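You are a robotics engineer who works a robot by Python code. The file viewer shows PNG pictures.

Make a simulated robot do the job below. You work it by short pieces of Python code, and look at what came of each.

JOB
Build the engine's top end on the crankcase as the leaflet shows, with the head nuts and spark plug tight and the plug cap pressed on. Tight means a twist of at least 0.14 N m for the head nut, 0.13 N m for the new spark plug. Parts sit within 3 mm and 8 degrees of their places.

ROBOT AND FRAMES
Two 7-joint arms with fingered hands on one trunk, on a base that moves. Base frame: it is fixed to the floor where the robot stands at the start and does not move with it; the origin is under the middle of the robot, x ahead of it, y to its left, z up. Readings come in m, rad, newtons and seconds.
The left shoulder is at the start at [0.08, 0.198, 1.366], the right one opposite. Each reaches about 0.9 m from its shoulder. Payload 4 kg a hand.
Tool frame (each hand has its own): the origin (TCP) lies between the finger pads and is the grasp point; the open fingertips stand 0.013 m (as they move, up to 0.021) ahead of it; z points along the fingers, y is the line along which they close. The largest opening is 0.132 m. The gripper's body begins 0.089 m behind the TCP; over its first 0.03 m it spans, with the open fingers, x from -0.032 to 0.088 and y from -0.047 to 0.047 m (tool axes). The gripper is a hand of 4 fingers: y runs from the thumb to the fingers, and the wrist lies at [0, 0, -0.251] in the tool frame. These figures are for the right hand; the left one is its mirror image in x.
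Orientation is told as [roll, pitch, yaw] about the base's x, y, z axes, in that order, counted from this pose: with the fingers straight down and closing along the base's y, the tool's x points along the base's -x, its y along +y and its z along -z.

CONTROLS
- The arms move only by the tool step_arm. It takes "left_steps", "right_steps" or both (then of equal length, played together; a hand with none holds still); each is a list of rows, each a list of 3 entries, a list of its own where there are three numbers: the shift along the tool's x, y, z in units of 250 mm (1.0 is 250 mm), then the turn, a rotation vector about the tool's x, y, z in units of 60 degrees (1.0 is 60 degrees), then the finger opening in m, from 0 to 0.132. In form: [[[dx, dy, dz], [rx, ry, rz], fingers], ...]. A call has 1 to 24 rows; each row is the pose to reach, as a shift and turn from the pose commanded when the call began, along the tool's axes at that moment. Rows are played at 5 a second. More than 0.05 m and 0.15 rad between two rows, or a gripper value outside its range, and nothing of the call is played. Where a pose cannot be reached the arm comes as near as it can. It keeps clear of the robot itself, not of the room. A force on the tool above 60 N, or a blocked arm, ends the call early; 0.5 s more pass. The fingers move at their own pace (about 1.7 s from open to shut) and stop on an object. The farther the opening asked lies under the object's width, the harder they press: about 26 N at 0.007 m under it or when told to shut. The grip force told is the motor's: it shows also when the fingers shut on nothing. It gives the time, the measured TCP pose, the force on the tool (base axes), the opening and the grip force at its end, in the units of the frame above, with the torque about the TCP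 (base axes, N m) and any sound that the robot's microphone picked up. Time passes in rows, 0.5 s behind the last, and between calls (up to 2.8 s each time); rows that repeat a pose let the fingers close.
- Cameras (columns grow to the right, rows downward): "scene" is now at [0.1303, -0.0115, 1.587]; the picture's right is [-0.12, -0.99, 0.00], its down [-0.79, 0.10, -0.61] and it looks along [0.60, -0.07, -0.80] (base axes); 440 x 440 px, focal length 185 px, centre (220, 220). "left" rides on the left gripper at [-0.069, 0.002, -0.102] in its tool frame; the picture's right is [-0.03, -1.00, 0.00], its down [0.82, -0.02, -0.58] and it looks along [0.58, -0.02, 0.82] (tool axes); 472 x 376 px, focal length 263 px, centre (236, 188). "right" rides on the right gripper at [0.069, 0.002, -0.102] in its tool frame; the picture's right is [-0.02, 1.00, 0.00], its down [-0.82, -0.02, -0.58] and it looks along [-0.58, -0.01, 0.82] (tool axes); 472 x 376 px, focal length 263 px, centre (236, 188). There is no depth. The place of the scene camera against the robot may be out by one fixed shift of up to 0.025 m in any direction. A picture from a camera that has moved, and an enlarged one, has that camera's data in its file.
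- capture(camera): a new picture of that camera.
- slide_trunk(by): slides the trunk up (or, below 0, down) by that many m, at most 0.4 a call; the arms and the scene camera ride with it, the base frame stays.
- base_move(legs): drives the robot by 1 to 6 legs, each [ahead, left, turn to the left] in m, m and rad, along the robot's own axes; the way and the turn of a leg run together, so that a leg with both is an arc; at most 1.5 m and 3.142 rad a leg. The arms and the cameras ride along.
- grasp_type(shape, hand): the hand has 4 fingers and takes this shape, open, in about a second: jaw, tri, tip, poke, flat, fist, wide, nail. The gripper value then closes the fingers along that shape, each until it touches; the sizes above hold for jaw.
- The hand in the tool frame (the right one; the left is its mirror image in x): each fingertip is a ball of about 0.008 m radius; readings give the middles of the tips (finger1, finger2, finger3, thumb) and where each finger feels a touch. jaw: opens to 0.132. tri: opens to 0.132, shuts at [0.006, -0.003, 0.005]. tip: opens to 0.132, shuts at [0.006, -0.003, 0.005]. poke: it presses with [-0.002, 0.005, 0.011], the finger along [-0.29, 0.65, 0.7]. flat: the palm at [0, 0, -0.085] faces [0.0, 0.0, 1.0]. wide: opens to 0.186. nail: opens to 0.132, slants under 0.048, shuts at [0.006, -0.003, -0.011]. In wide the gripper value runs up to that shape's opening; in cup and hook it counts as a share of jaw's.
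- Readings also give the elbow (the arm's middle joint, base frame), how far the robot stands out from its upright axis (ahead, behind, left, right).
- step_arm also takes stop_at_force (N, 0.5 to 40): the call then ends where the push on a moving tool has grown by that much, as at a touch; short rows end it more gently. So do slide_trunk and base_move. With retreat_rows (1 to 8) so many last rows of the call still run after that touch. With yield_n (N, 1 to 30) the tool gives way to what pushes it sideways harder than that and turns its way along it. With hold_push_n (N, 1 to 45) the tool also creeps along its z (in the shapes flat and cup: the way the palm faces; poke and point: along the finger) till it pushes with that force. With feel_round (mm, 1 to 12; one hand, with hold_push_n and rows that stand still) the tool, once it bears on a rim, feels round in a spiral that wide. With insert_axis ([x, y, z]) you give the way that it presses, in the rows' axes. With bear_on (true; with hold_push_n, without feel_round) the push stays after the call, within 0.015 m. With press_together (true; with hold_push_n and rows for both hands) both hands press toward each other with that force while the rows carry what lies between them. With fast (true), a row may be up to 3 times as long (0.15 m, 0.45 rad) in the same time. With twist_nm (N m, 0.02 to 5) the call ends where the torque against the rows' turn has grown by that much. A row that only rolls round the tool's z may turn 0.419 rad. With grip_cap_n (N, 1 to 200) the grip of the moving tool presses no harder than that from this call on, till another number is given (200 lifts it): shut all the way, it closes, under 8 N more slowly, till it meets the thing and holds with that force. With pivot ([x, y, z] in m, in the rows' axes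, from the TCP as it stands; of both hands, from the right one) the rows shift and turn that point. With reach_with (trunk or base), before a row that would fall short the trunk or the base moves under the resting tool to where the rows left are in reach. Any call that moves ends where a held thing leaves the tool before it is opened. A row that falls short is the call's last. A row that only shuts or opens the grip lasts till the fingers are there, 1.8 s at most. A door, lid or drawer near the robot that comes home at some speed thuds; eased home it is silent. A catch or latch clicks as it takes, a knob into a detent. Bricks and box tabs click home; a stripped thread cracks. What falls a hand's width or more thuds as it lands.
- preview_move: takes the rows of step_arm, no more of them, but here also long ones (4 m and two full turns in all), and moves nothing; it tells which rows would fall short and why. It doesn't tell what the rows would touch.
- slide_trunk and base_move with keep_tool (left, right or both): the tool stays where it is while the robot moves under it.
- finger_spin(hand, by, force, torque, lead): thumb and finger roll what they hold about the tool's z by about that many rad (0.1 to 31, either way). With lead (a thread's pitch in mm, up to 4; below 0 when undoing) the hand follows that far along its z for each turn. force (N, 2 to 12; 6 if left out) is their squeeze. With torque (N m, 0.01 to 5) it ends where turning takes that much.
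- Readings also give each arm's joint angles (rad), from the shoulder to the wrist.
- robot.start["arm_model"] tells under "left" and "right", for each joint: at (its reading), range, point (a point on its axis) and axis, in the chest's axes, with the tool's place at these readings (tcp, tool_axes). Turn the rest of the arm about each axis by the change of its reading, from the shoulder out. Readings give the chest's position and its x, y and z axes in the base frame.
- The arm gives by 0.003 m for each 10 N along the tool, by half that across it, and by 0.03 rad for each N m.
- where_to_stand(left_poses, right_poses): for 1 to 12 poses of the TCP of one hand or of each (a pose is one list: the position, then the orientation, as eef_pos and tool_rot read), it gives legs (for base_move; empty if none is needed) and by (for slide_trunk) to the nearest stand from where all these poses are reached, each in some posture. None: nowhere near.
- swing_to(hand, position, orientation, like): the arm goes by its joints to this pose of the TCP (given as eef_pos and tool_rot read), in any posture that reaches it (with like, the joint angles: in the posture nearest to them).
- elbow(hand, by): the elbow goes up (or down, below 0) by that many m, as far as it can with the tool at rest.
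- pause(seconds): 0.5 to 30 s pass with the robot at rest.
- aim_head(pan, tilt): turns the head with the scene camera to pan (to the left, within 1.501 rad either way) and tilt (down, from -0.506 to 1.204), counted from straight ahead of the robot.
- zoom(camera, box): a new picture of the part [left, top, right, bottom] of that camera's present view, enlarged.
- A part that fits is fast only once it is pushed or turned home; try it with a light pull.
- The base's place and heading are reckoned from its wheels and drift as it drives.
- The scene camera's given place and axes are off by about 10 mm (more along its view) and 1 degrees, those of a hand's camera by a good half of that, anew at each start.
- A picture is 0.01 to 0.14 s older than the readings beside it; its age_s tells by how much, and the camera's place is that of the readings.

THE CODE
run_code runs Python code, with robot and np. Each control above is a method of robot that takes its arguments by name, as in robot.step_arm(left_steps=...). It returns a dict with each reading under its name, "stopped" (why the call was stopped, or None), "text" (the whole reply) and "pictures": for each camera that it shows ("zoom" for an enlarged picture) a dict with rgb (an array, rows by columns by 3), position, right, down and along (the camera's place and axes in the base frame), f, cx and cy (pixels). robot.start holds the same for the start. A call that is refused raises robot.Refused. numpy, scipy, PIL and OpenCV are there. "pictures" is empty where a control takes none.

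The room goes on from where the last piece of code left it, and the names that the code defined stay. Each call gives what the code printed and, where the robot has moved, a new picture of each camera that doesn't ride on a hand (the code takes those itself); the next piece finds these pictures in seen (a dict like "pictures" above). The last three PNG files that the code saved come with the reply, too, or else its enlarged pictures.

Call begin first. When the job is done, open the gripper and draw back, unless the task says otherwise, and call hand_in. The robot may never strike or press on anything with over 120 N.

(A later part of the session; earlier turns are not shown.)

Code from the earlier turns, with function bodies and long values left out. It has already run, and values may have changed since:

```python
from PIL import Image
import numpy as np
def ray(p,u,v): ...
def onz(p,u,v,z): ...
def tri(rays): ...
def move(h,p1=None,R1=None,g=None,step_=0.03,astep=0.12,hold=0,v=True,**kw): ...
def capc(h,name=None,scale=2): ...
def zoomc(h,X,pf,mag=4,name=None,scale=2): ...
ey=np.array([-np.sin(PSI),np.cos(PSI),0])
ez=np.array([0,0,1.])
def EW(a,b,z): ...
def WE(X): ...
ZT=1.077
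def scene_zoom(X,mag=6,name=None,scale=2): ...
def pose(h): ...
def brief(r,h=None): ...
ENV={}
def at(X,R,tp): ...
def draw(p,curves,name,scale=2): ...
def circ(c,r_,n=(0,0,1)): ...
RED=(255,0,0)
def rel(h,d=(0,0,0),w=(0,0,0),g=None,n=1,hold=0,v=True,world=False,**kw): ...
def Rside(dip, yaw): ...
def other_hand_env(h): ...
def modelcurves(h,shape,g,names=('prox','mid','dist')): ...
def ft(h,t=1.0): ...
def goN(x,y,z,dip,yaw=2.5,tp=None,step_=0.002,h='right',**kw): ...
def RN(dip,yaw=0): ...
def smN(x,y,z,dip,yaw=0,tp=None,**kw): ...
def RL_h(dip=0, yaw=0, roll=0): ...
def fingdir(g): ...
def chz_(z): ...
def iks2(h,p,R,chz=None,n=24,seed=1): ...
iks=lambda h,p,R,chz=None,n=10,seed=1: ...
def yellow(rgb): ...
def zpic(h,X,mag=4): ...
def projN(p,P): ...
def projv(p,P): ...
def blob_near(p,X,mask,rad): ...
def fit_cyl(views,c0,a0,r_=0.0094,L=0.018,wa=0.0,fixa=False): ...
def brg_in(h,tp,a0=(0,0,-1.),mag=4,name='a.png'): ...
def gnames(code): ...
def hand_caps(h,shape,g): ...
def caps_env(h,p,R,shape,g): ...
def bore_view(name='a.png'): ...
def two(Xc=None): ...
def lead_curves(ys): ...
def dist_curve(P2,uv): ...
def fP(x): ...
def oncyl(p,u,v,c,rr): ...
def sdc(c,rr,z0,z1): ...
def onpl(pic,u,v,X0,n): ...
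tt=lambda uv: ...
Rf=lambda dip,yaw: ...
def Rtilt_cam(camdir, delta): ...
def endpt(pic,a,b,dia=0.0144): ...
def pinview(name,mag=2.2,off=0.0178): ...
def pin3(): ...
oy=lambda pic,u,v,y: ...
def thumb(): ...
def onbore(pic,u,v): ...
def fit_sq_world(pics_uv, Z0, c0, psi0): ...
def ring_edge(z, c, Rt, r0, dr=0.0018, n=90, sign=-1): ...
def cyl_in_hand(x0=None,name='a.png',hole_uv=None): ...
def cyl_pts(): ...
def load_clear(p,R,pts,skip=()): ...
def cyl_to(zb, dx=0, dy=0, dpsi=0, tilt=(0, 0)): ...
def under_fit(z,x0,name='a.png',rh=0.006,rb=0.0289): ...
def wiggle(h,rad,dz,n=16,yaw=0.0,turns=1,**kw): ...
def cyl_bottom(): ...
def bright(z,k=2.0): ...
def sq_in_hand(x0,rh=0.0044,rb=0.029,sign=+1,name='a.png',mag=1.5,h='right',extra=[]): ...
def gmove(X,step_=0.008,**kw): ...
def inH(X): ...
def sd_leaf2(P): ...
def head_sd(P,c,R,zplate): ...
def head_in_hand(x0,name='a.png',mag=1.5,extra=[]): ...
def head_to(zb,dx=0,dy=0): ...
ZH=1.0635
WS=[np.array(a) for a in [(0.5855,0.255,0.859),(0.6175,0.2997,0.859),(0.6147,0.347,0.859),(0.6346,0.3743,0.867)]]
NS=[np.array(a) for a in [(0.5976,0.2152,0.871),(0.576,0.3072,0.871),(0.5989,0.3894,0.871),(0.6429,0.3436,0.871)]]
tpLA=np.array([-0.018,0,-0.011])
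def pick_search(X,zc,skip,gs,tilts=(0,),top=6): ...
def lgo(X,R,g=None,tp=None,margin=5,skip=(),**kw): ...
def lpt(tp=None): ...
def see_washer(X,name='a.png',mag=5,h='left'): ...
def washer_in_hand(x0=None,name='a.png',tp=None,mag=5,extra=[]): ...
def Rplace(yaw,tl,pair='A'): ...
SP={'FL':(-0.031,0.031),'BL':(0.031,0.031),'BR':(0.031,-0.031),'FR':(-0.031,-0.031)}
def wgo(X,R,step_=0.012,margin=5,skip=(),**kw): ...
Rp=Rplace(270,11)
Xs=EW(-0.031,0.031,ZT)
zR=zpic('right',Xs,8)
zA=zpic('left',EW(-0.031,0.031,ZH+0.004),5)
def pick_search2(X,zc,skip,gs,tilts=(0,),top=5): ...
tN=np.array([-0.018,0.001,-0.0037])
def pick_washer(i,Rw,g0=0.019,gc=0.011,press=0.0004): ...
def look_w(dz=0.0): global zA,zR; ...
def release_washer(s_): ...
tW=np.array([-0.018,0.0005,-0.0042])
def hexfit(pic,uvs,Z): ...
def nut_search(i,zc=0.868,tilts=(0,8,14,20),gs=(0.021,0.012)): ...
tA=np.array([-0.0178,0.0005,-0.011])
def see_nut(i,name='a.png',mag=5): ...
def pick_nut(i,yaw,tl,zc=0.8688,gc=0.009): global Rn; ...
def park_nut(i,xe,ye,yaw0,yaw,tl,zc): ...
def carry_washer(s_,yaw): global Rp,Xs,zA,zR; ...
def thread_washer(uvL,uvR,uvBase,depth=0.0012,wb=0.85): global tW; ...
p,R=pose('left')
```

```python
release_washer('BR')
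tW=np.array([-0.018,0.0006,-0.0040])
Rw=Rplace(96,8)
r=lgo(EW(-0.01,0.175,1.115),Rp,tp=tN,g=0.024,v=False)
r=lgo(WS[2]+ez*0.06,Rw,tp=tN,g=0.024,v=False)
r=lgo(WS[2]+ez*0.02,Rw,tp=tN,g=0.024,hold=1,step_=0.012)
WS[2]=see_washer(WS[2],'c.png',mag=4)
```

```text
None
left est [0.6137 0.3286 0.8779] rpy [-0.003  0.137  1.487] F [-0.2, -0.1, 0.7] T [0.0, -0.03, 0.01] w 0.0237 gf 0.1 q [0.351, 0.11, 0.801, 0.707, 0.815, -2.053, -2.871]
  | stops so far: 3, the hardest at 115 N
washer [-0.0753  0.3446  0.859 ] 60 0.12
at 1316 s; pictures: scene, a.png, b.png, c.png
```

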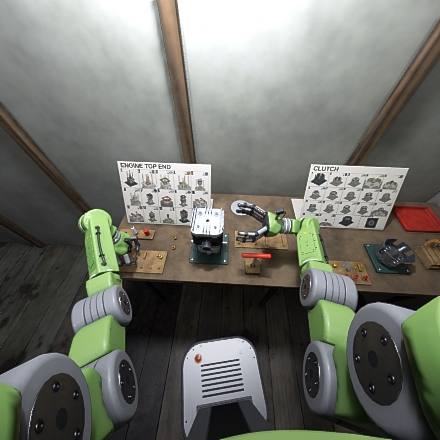

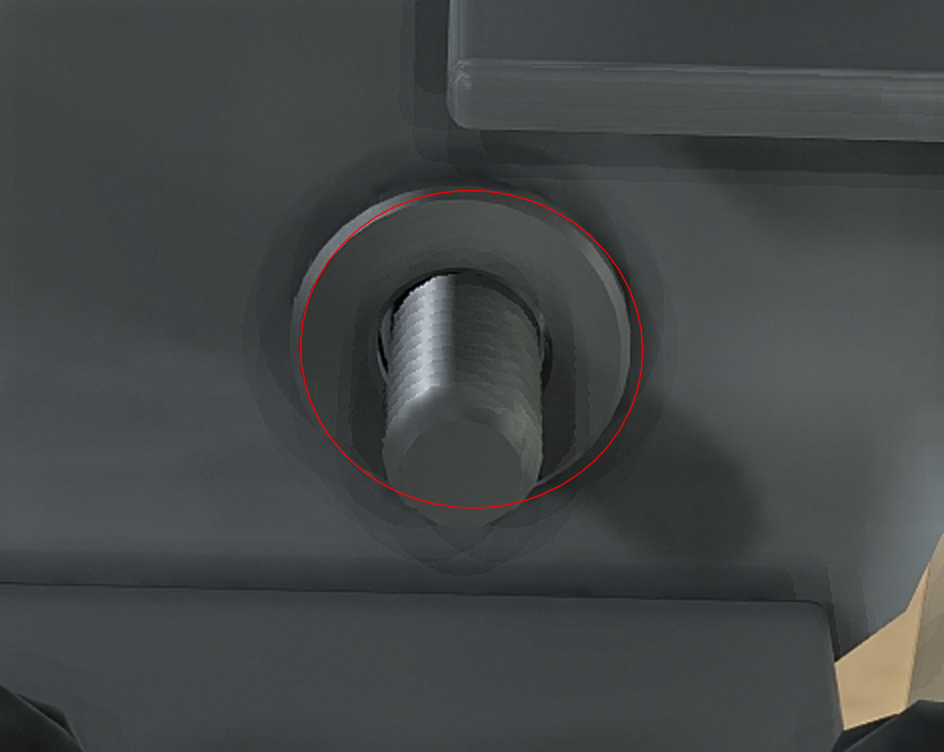

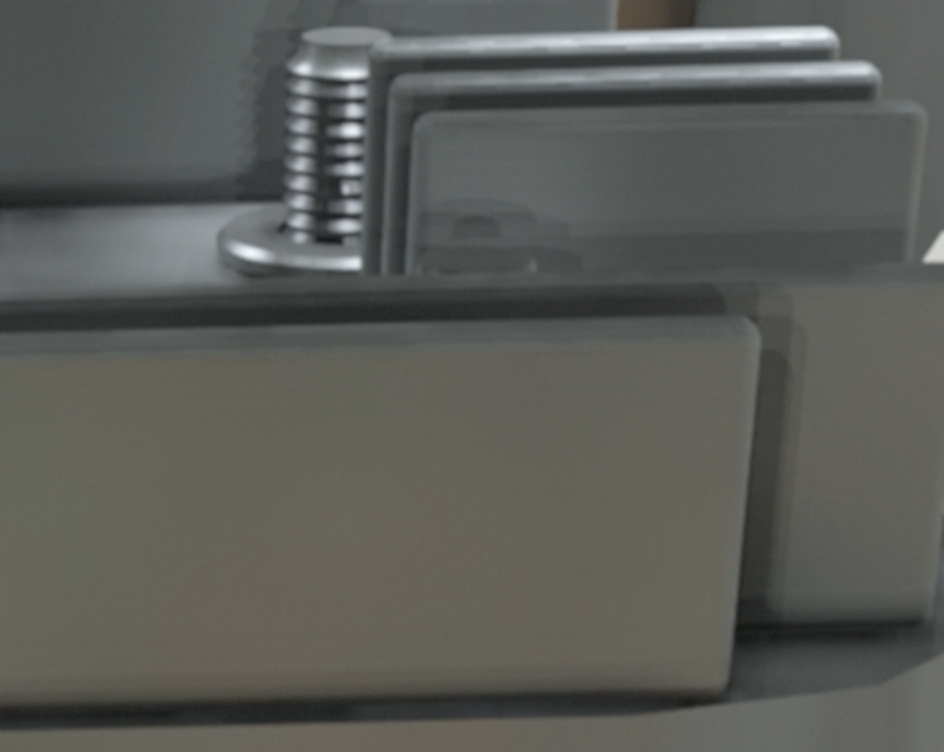

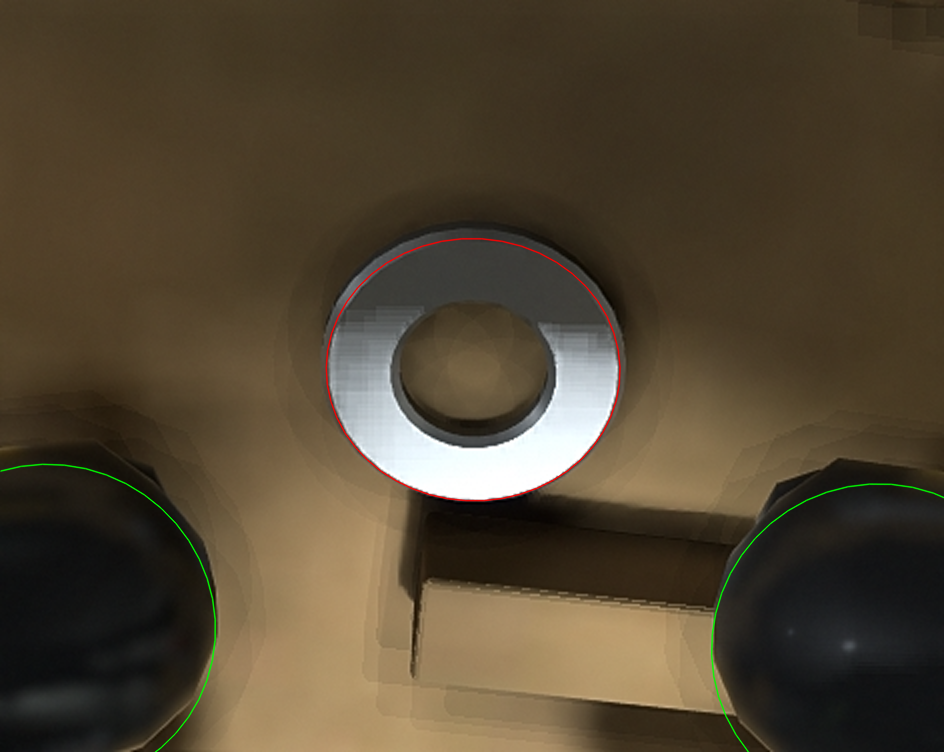

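```python
pick_washer(2,Rw)
```

```text
washer [-0.0758  0.3444  0.859 ] 60 0.15
left est [0.6148 0.3285 0.8582] rpy [-0.001  0.142  1.486] F [-0.3, -0.3, -0.2] T [0.06, 0.01, 0.0] w 0.019 gf 0.2 q [0.354, 0.152, 0.731, 0.684, 0.785, -1.986, -2.925]
STOPPED: stopped in row 11 (left hand): the force on the tool changed by as much as was asked; the commanded pose now lies on the row's line, as far along as the tool got
  | left_touch: [[-0.0237, 0.0118, -0.0032], -, -, -]
  | stops so far: 3, the hardest at 115 N
  | stopped in row 11 (left hand): the force on the tool changed by as much as was asked; the commanded pose now lies on the row's line, as far along as the tool got
F [0.02 0.52 1.42] tau [0.03, 0.02, -0.02] pos [-0.0732  0.3253  0.8582] rot [-0.001, 0.142, 1.484] w 0.019 gf 0.2
  tips [[-0.0184, 0.0169, -0.0119], [0.0184, 0.018, -0.0102], [0.0178, -0.0177, -0.01], [-0.0195, -0.0184, -0.0115]] [('left_touch', [[-0.0225, 0.0124, -0.0032], None, None, [-0.0237, -0.0133, -0.0028]])]
[-0.0756  0.3438  0.8592]
left est [0.6133 0.3276 0.8582] rpy [-0.003  0.142  1.484] F [-0.5, 0.3, 1.3] T [0.07, 0.02, -0.02] w 0.0105 gf 0.7 q [0.353, 0.15, 0.73, 0.686, 0.784, -1.984, -2.925]
  | left_mean force: [0.11, 0.11, 1.16]
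  | left_touch: [[-0.0204, 0.0088, -0.0036], -, -, [-0.02, -0.0092, -0.0029]]
  | right_mean force: [-0.13, -0.18, -0.11]
  | stops so far: 3, the hardest at 115 N
[[-0.0176, 0.0139, -0.011], [0.0186, 0.0126, -0.0108], [0.0182, -0.012, -0.0109], [-0.019, -0.0141, -0.0106]]
left est [0.6137 0.3277 0.8649] rpy [-0.002  0.142  1.484] F [0.2, 0.2, 0.7] T [0.05, -0.01, -0.01] w 0.0106 gf 0.2 q [0.353, 0.14, 0.752, 0.691, 0.798, -2.009, -2.909]
  | left_mean force: [0.14, -0.13, -0.3]
  | left_touch: [[-0.0205, 0.009, -0.0044], -, -, [-0.0164, -0.0091, -0.0033]]
  | right_mean force: [-0.22, 0.1, -0.05]
  | stops so far: 3, the hardest at 115 N
[[-0.0176, 0.0139, -0.011], [0.0186, 0.0126, -0.0108], [0.0178, -0.0131, -0.0109], [-0.019, -0.0141, -0.0106]]
at 1326 s; pictures: scene, c.png, b.png, a.png
```

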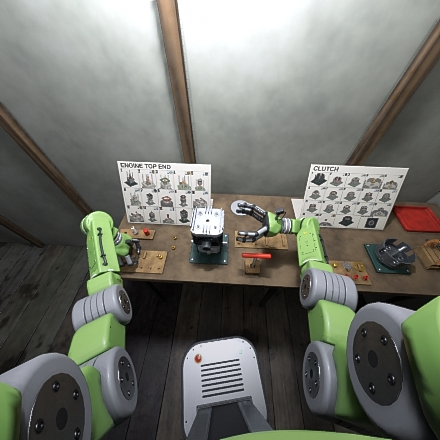

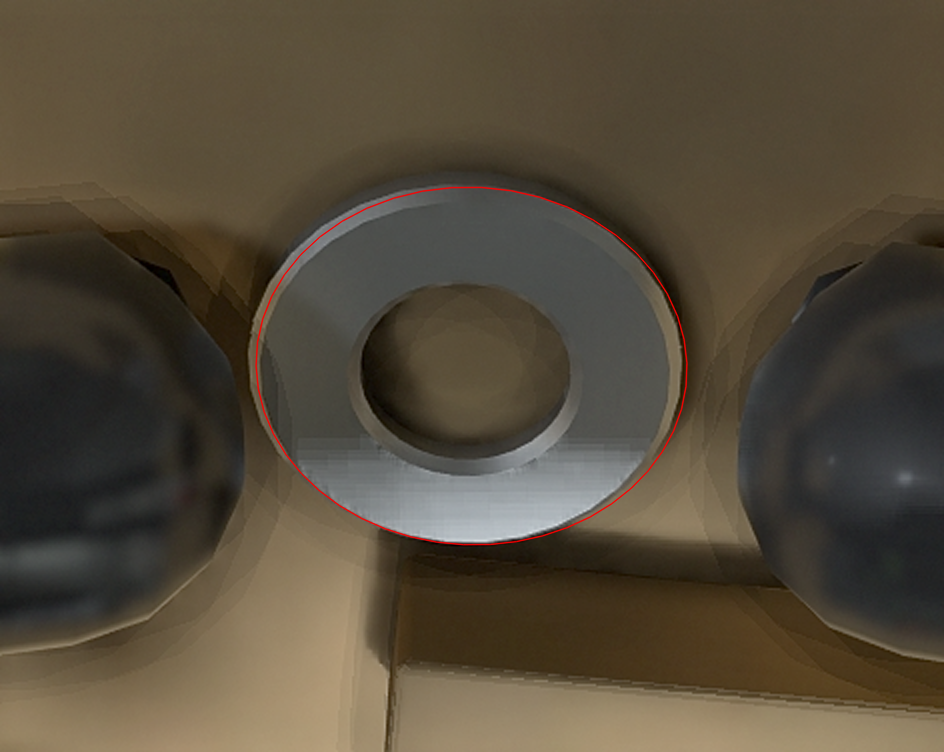

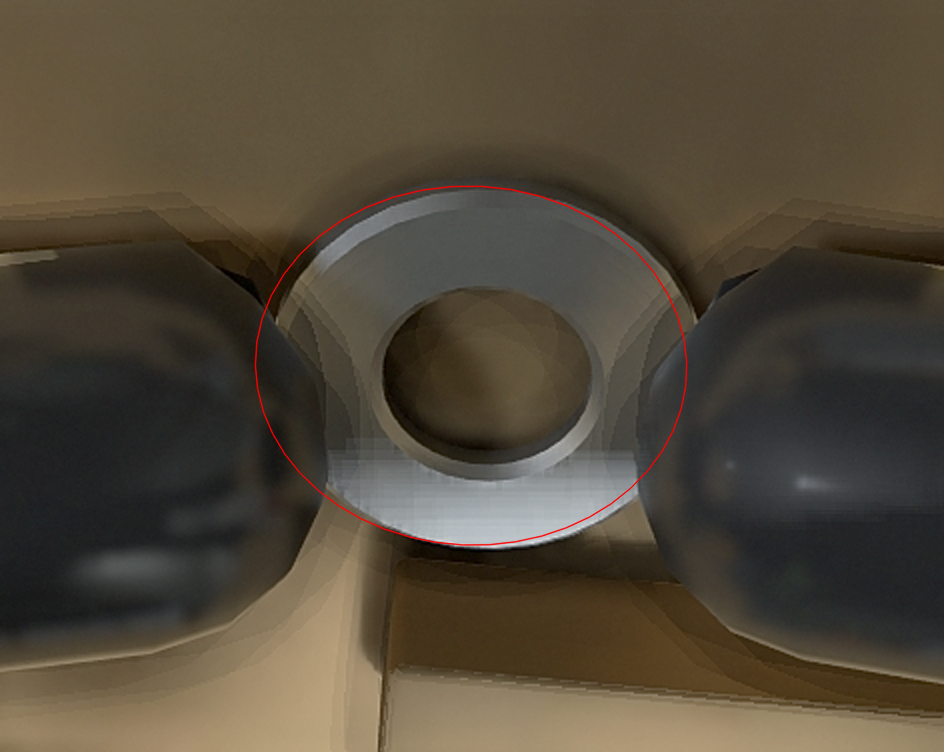

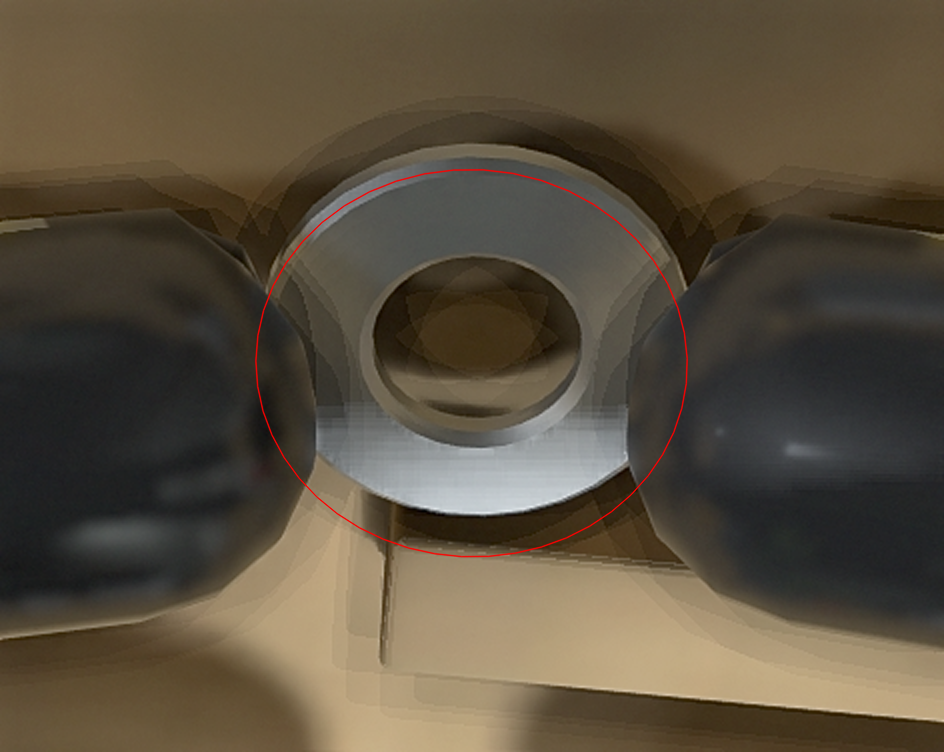

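```python
del ENV['w2']
carry_washer('FR',90)
```

```text
[-0.0752  0.3437  0.9012] 0.0106 0.5 [[-0.02, 0.0091, -0.0044], None, None, [-0.0172, -0.0096, -0.0024]]
[-0.0293  0.1895  0.9295] 0.0106 0.7 [[-0.02, 0.0096, -0.0038], None, None, [-0.0174, -0.0091, -0.0032]]
[-0.0113  0.175   1.105 ] 0.0106 0.7 [[-0.0198, 0.0097, -0.0039], None, None, [-0.0171, -0.0095, -0.0023]]
[-0.0307 -0.0305  1.1048] 0.0106 0.2 [[-0.0207, 0.0085, -0.0041], None, None, [-0.0167, -0.0091, -0.0034]]
[-0.0307 -0.0303  1.0865] 0.0106 0.0 [[-0.0205, 0.0094, -0.0044], None, None, [-0.0167, -0.009, -0.0034]]
at 1340 s; pictures: scene, a.png, b.png
```

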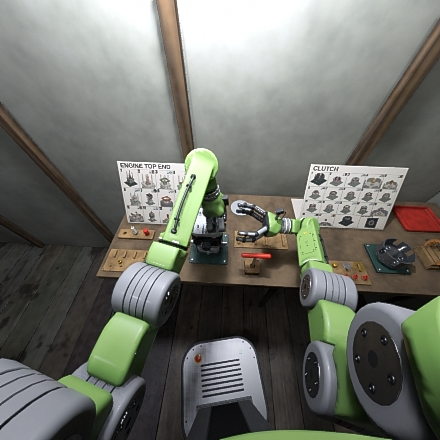

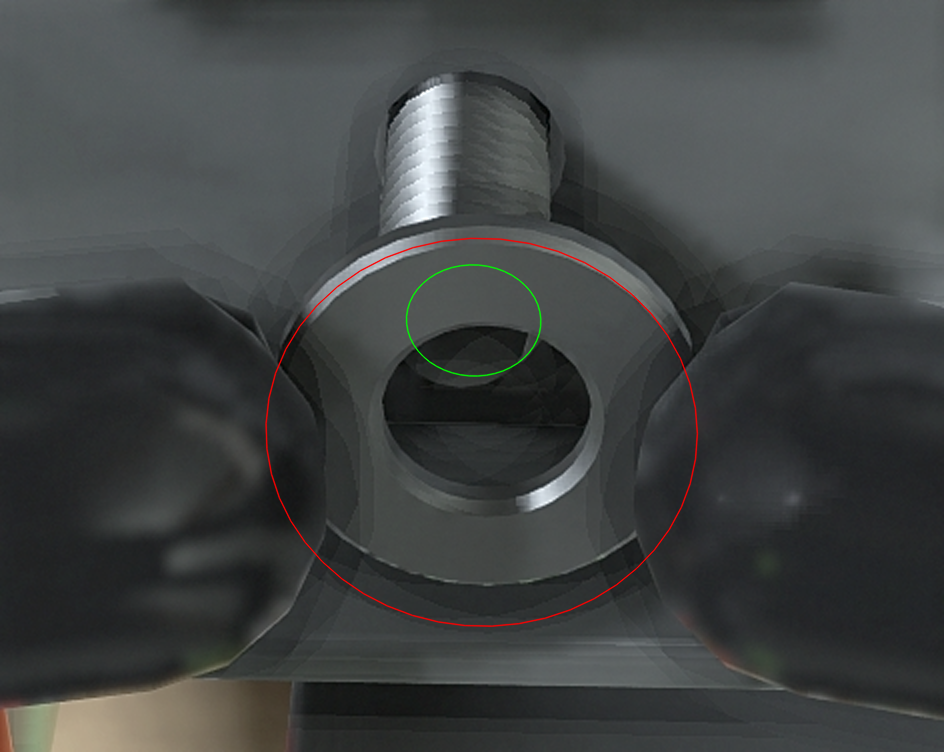

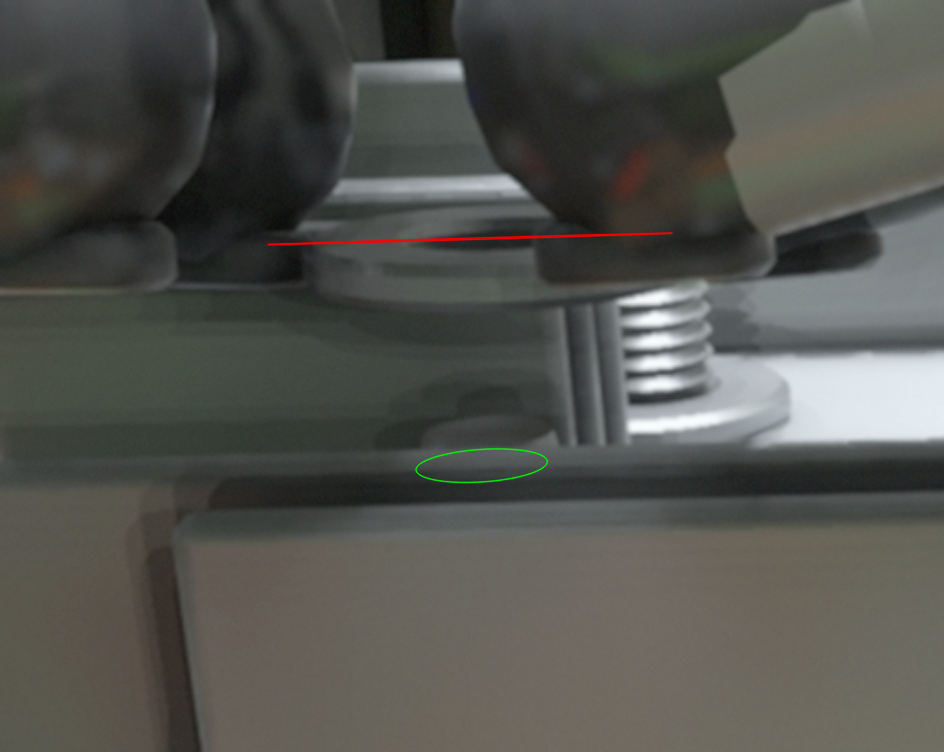

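```python
def thread_washer2(uvL,zw,uvTop,depth=0.0012):
    global tW
    Yl=onz(zA,uvL[0]/2,uvL[1]/2,zw);Ts=onz(zA,uvTop[0]/2,uvTop[1]/2,ZT);print('washer',np.round(WE(Yl),4),'stud top',np.round(WE(Ts),4))
    p,R=pose('left');tW=R.T@(Yl-p);print('tW',tW)
    tgt=0.7*Ts+0.3*Xs
    r=move('left',at(tgt+ez*0.0045,R,tW),R,step_=0.002,hold=2,v=False)
    r=move('left',at(tgt-ez*depth,R,tW),R,step_=0.0007,hold=2,stop_at_force=2.5)
    print(WE(lpt(tW)));look_w()
print(WE(onz(zA,469/2,150/2,ZH)))
thread_washer2((488,419),1.0863,(462,330))
```

```text
[-0.0314 -0.0307  1.0635]
washer [-0.0303 -0.0293  1.0863] stud top [-0.0315 -0.0315  1.077 ]
tW [-0.0188  0.0004 -0.0036]
left est [ 0.5826 -0.0502  1.0763] rpy [0.    0.19  1.381] F [0.6, 0.2, 0.3] T [0.02, 0.01, 0.0] w 0.0112 gf 0.0 q [-0.435, 0.028, 1.491, 0.414, 1.101, -2.398, -1.923]
STOPPED: stopped in row 10 (left hand): the held thing left the tool; the commanded pose is now the measured one
  | left_mean force: [0.09, 0.33, -0.89]
  | right_mean force: [0.05, -0.86, 0.36]
  | stops so far: 3, the hardest at 115 N
  | stopped in row 10 (left hand): the held thing left the tool; the commanded pose is now the measured one
[-0.0322 -0.0324  1.0763]
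at 1343 s; pictures: scene, a.png, b.png
```

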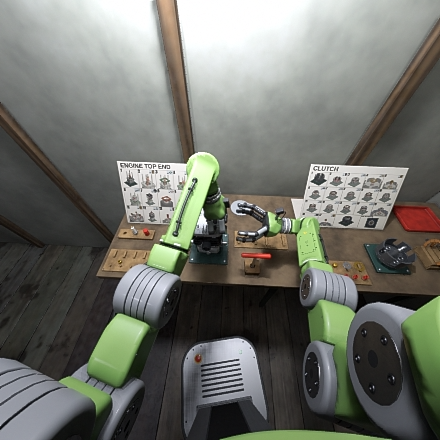

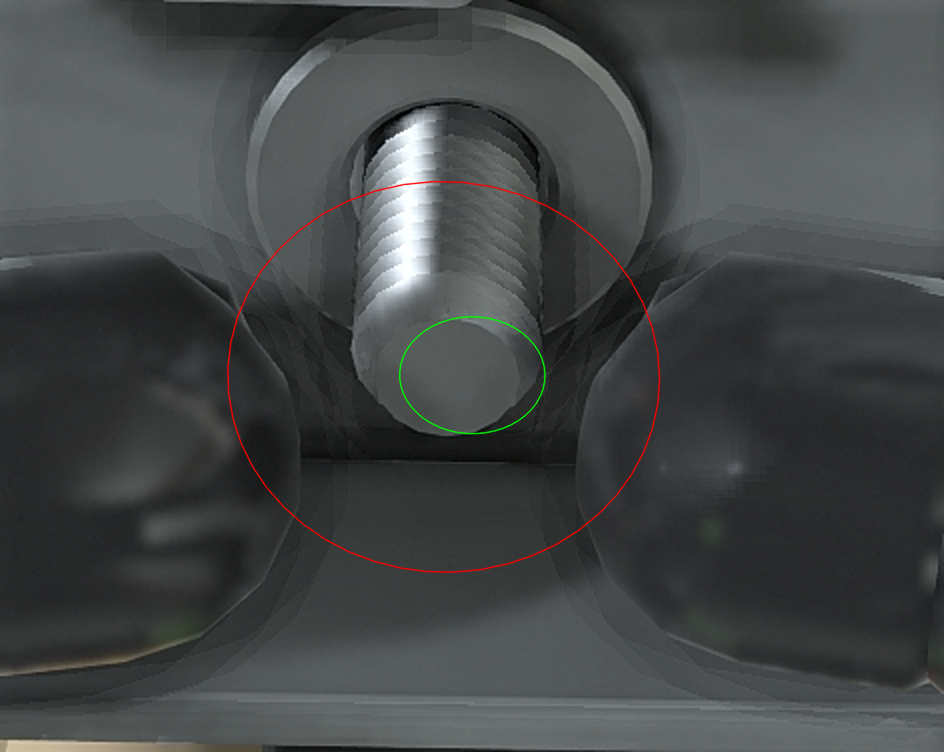

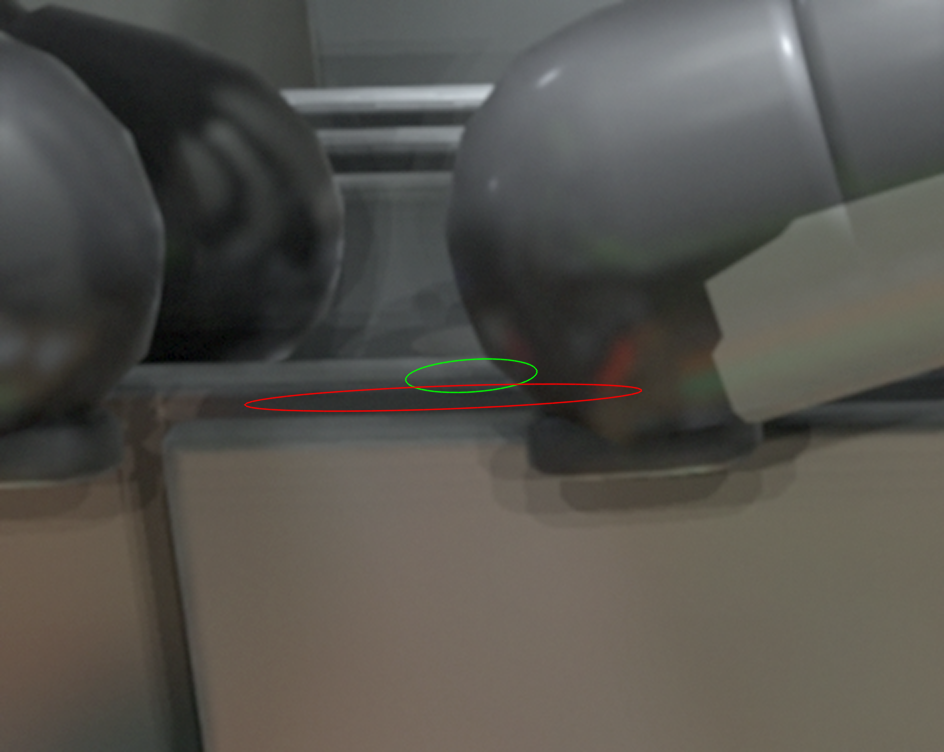

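```python
r=rel('left',g=0.024,hold=2,v=False)
r=rel('left',[0,0,0.035],n=4,world=True,v=False)
r=lgo(EW(0,-0.005,1.125),Rplace(90,0),tp=tpLA,g=0.07,hold=1,v=False)
z=zpic('left',EW(0,0,ZH),2.0);draw(bright(z,1.3),[(circ(EW(*SP[s_],ZH+0.002),0.009),RED) for s_ in SP],'a.png')
zl_=zpic('left',EW(0.14,0.05,0.9),1.0)
```

```text
at 1347 s; pictures: scene, a.png
```

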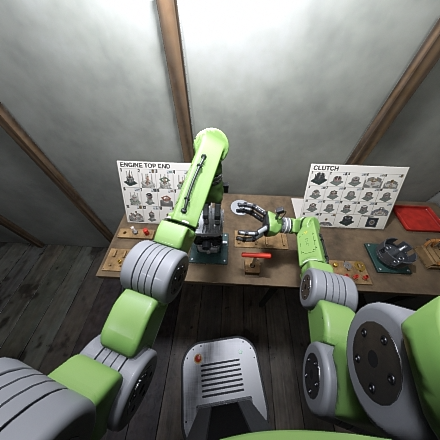

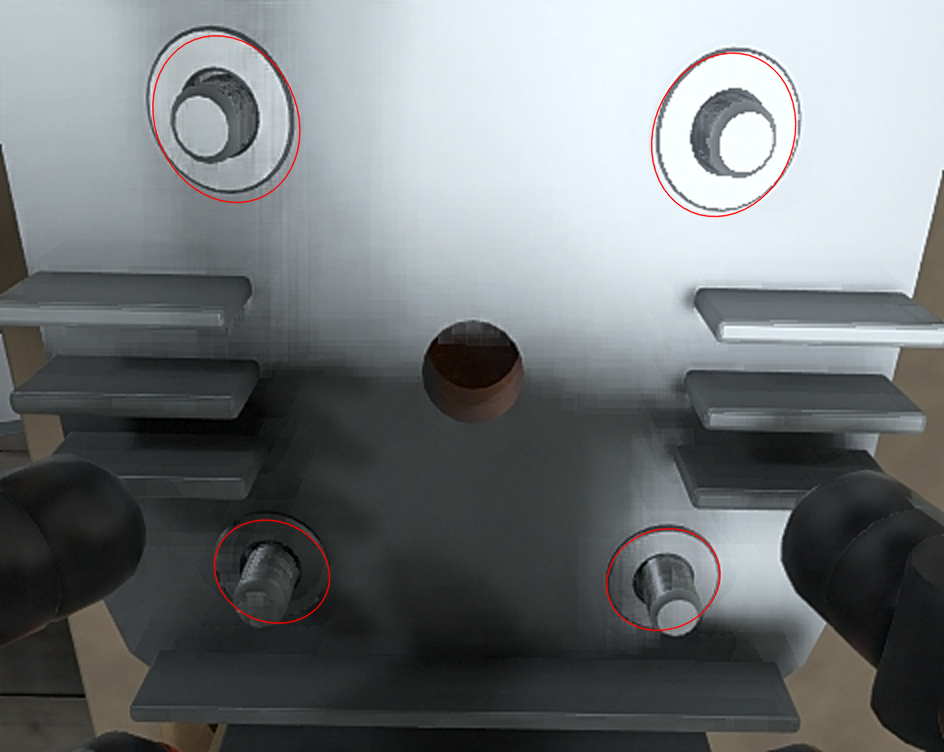

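```python
for s_ in SP: ENV['w'+s_]=sdc(EW(*SP[s_],0),0.009,ZH,ZH+0.002)
r=lgo(EW(-0.01,0.17,1.115),Rplace(120,0),tp=tpLA,g=0.09,v=False)
r=lgo(EW(-0.02,0.25,1.0),Rplace(180,20),tp=tpLA,g=0.11,hold=1)
pf=capc('left','c.png')
z=zoomc('left',EW(0.135,0.36,0.895),pf,4.0);Image.fromarray(np.asarray(z['rgb']).astype(np.uint8)[::-1,::-1]).resize((944,752),Image.BICUBIC).save('a.png')
z=zoomc('left',EW(0.135,0.245,0.895),pf,2.8);Image.fromarray(np.asarray(z['rgb']).astype(np.uint8)[::-1,::-1]).resize((944,752),Image.BICUBIC).save('b.png')
```

```text
left est [0.6708 0.24   0.9955] rpy [-0.003  0.346  2.953] F [0.5, 0.5, -0.6] T [-0.01, -0.01, 0.02] w 0.1092 gf 0.0 q [0.138, -0.265, 1.408, 0.7, 0.682, -1.827, -1.309]
  | stops so far: 3, the hardest at 115 N
at 1352 s; pictures: scene, c.png, a.png, b.png
```

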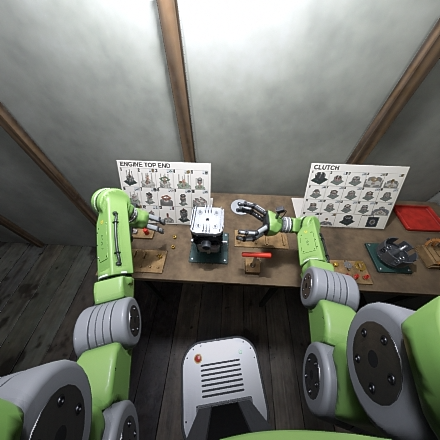

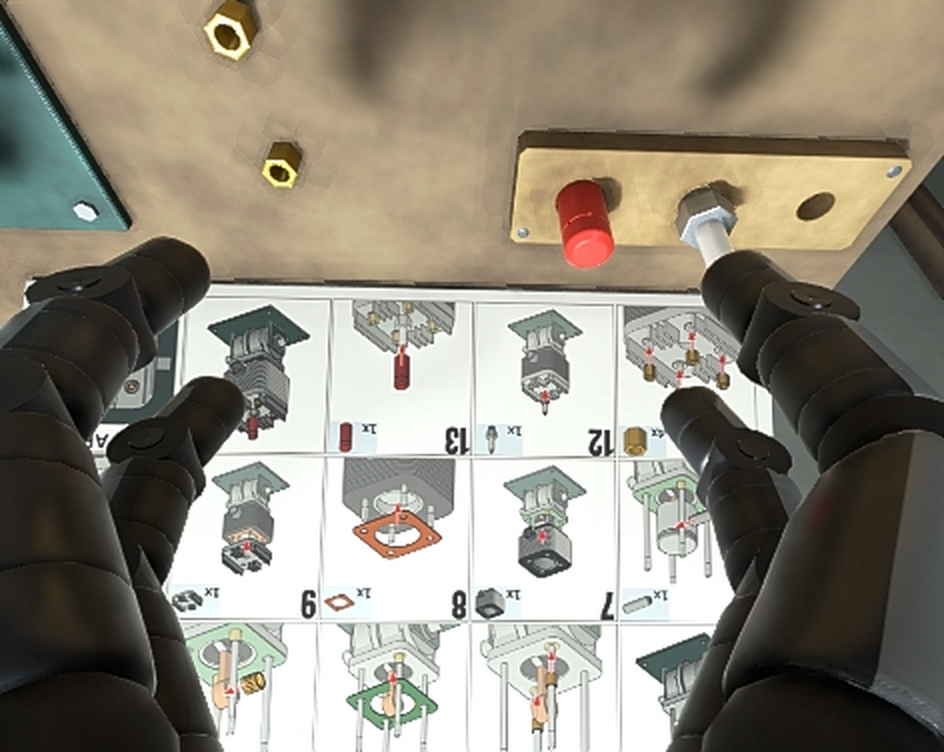

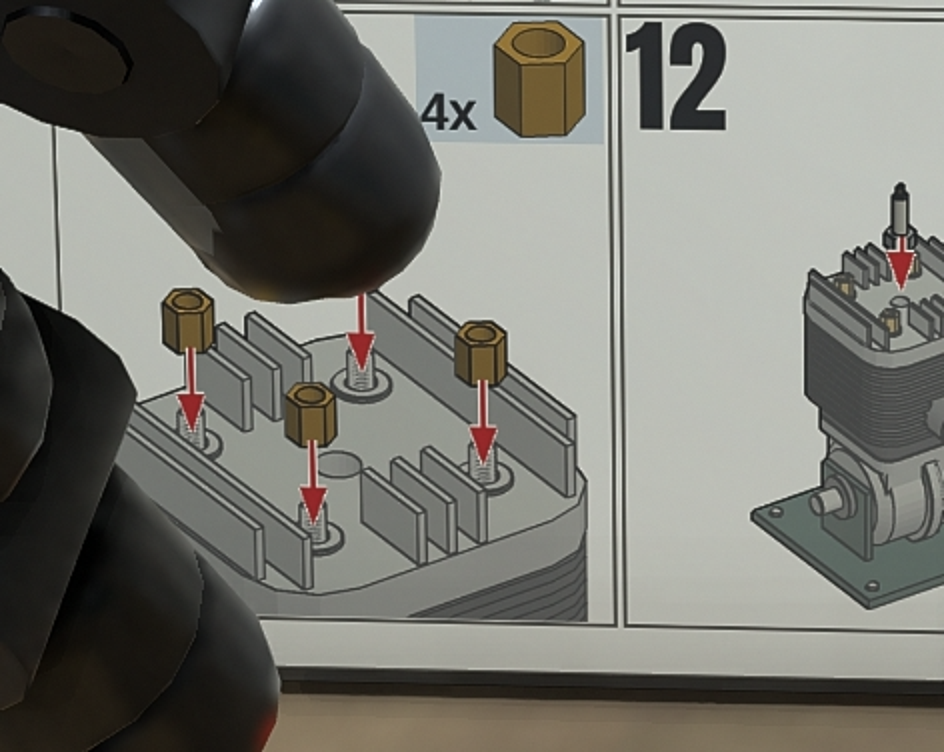

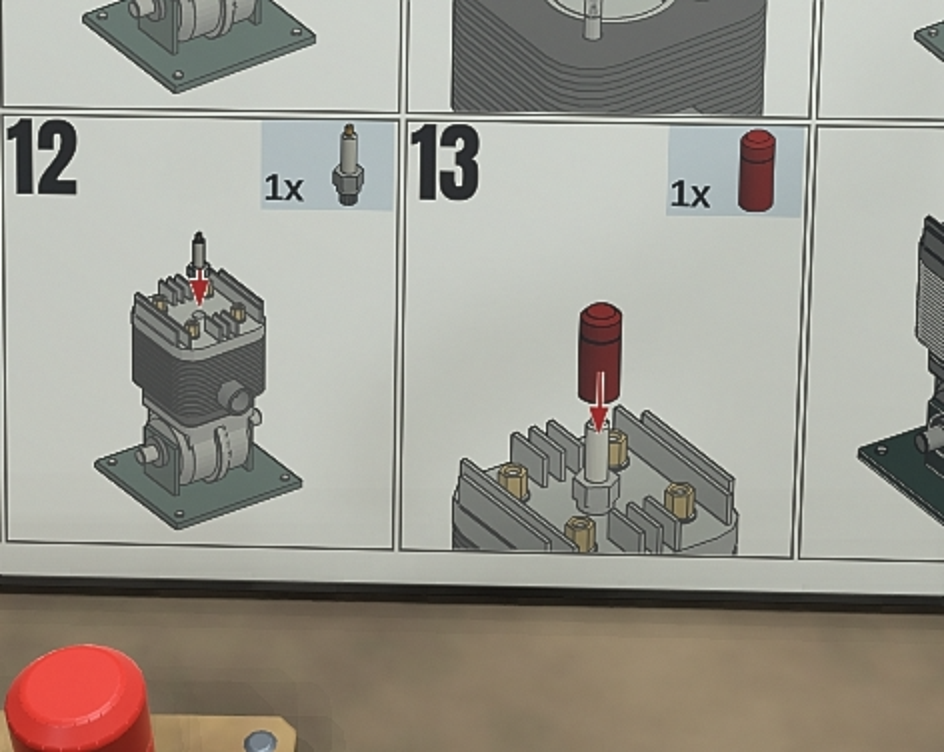

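```python
p=capc('left','a.png'); p=capc('right','b.png')
z=scene_zoom(EW(-0.09,-0.182,0.92),4,'c.png')
```

```text
at 1352 s; pictures: a.png, b.png, c.png
```

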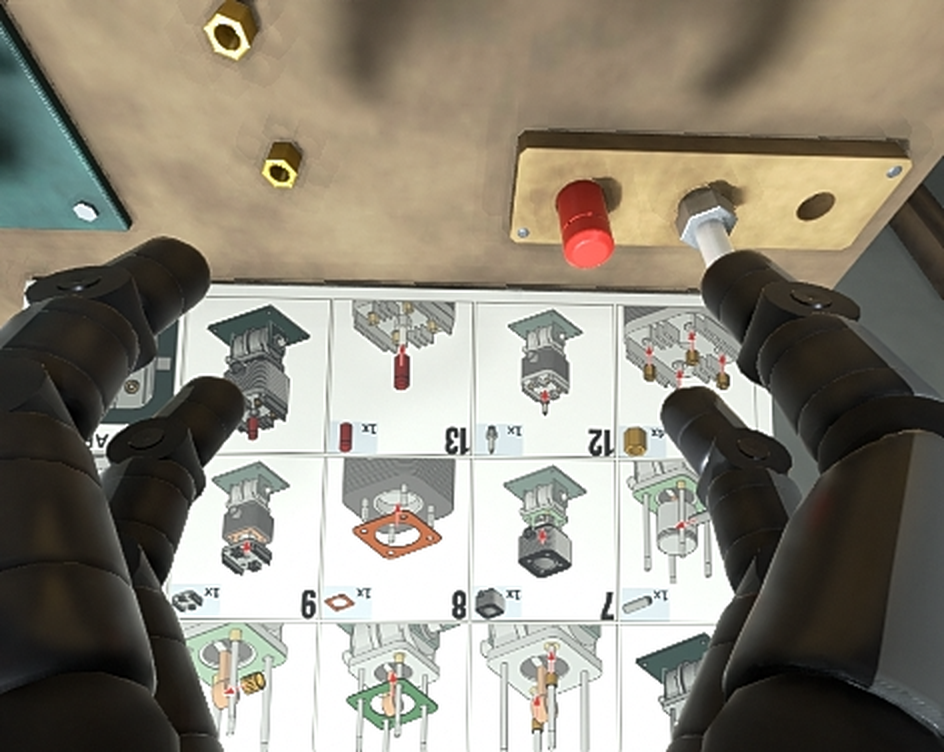

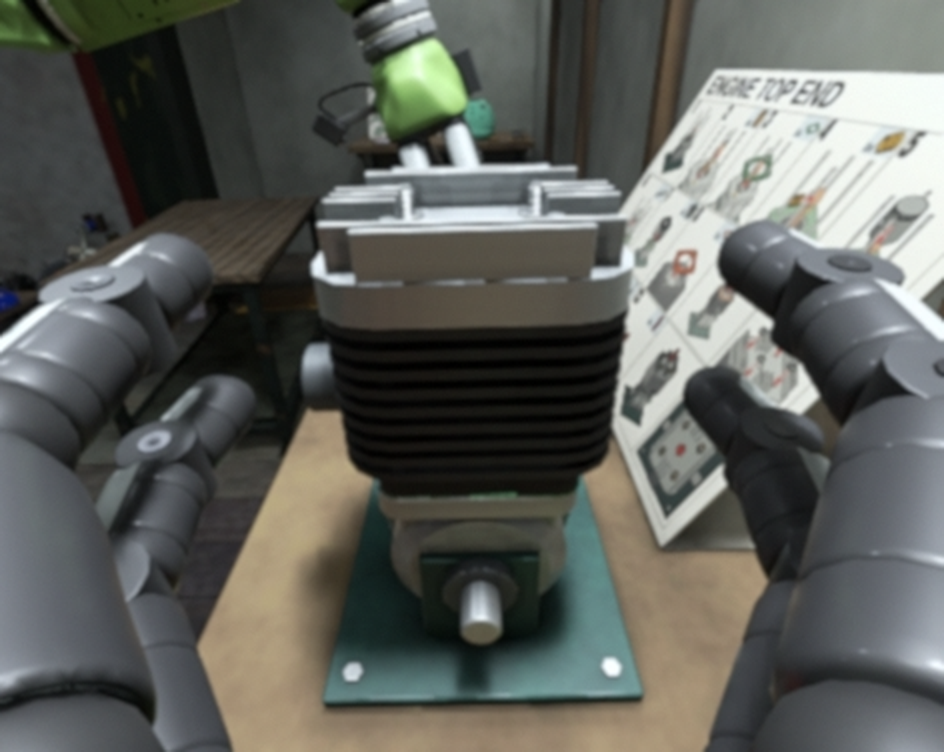

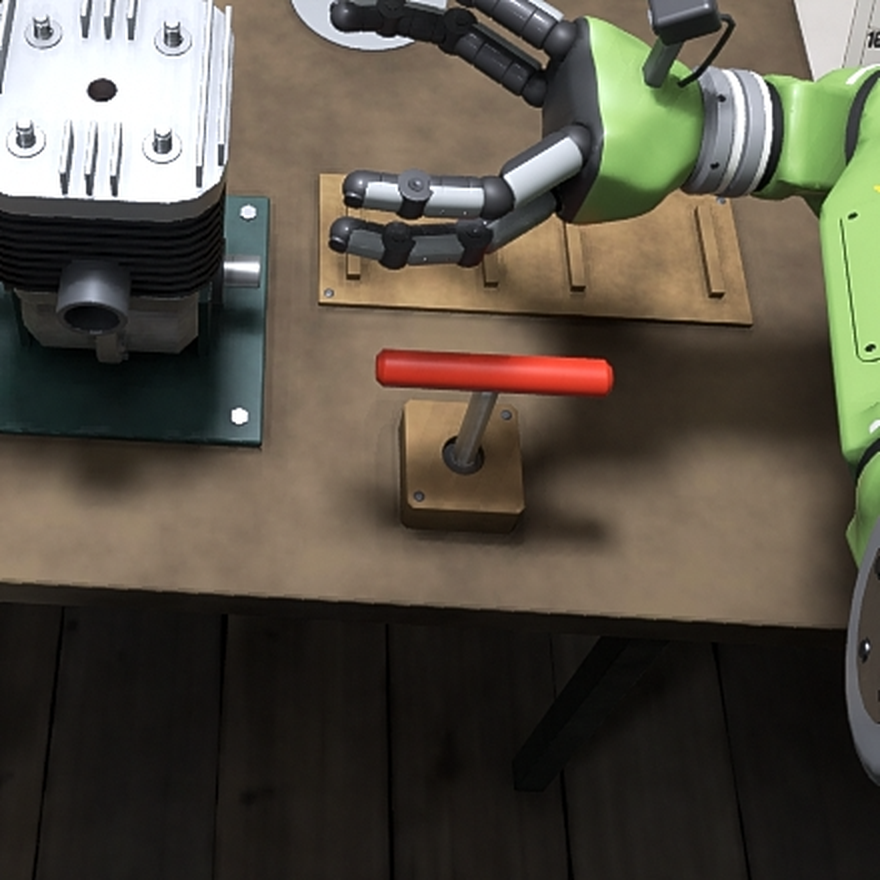

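```python
nut_search(1,zc=0.862)
R=Rplace(187.1,14)
r=lgo(np.array([NS[1][0],NS[1][1],0.93]),R,tp=tA,g=0.022,v=False)
z=see_nut(1,'a.png')
brief(r,'left')
```

```text
[(307.1, 0, 14.5, 'n4'), (307.1, 8, 13.3, 'n4'), (307.1, 14, 12.4, 'n4'), (307.1, 20, 11.2, 'n4')]
   [(7.1, 0, -2.2, 'n1'), (7.1, 8, 0.9, 'n1'), (7.1, 14, 3.8, 'n1'), (7.1, 20, 7.2, 'n1')]
   [(67.1, 0, 10.4, 'n4'), (67.1, 8, 9.2, 'n4'), (67.1, 14, 8.4, 'n4'), (67.1, 20, 7.3, 'n4')]
   [(127.1, 0, -2.7, 'n4'), (127.1, 8, 2.1, 'n4'), (127.1, 14, 5.6, 'n4'), (127.1, 20, 8.9, 'n4')]
   [(187.1, 0, 6.2, 'n4'), (187.1, 8, 6.8, 'n4'), (187.1, 14, 8.6, 'n4'), (187.1, 20, 11.2, 'n4')]
   [(247.1, 0, 0.2, 'n4'), (247.1, 8, 3.5, 'n4'), (247.1, 14, 6.4, 'n4'), (247.1, 20, 9.3, 'n4')]
left est [0.6601 0.1593 0.9236] rpy [0.001 0.246 3.074] F [-0.9, 0.2, -0.1] T [0.01, 0.03, -0.04] w 0.0434 gf 0.1 q [-0.075, -0.208, 1.281, 0.602, 0.522, -1.714, -1.037]
  | stops so far: 3, the hardest at 115 N
at 1353 s; pictures: scene, a.png
```

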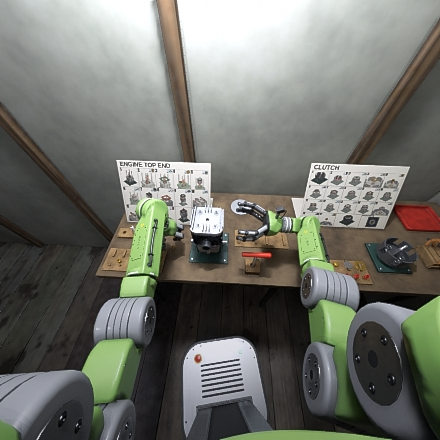

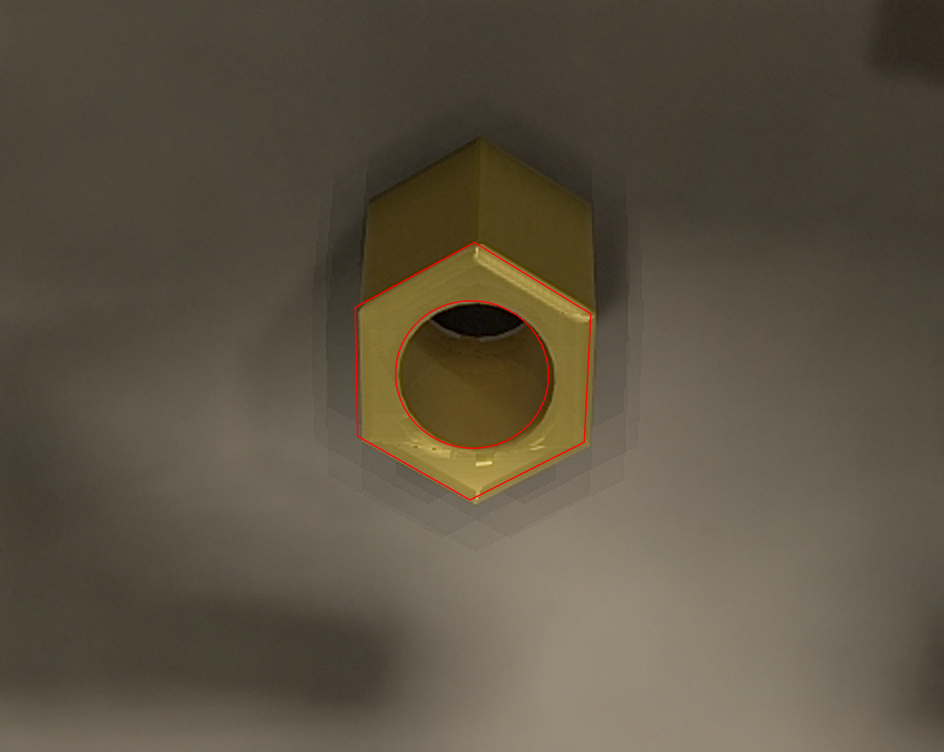

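```python
pick_nut(1,187.1,14,zc=0.8618)
```

```text
left est [0.6603 0.16   0.8554] rpy [-0.     0.244  3.075] F [0.3, -0.3, 0.7] T [-0.02, 0.02, 0.0] w 0.0222 gf 0.0 q [-0.073, -0.138, 1.096, 0.564, 0.443, -1.52, -1.121]
  | left_mean force: [0.6, 0.24, -0.08]
  | right_mean force: [0.13, -0.01, 0.41]
  | stops so far: 3, the hardest at 115 N
left est [0.6604 0.1605 0.8555] rpy [0.    0.244 3.074] F [0.9, 0.5, -0.9] T [0.0, 0.0, 0.02] w 0.0088 gf 0.9 q [-0.073, -0.136, 1.096, 0.564, 0.443, -1.52, -1.121]
  | left_mean force: [0.07, 0.04, 0.29]
  | left_touch: [[-0.0181, 0.0061, -0.0117], -, -, [-0.0183, -0.0068, -0.011]]
  | right_mean force: [0.03, 0.0, -0.02]
  | stops so far: 3, the hardest at 115 N
[[-0.018, 0.0132, -0.0105], [0.0183, 0.0107, -0.0119], [0.0177, -0.0114, -0.0113], [-0.0184, -0.0121, -0.0108]]
left est [0.6605 0.1605 0.8676] rpy [0.    0.244 3.074] F [-0.6, 0.1, -0.4] T [0.04, 0.01, -0.02] w 0.0087 gf 0.8 q [-0.073, -0.148, 1.127, 0.571, 0.456, -1.553, -1.107]
  | left_mean force: [-0.11, 0.12, 0.02]
  | left_touch: [[-0.0172, 0.0056, -0.0103], -, -, [-0.0177, -0.0067, -0.0103]]
  | right_mean force: [0.01, 0.18, -0.21]
  | stops so far: 3, the hardest at 115 N
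at 1362 s; pictures: scene, c.png, b.png, a.png
```

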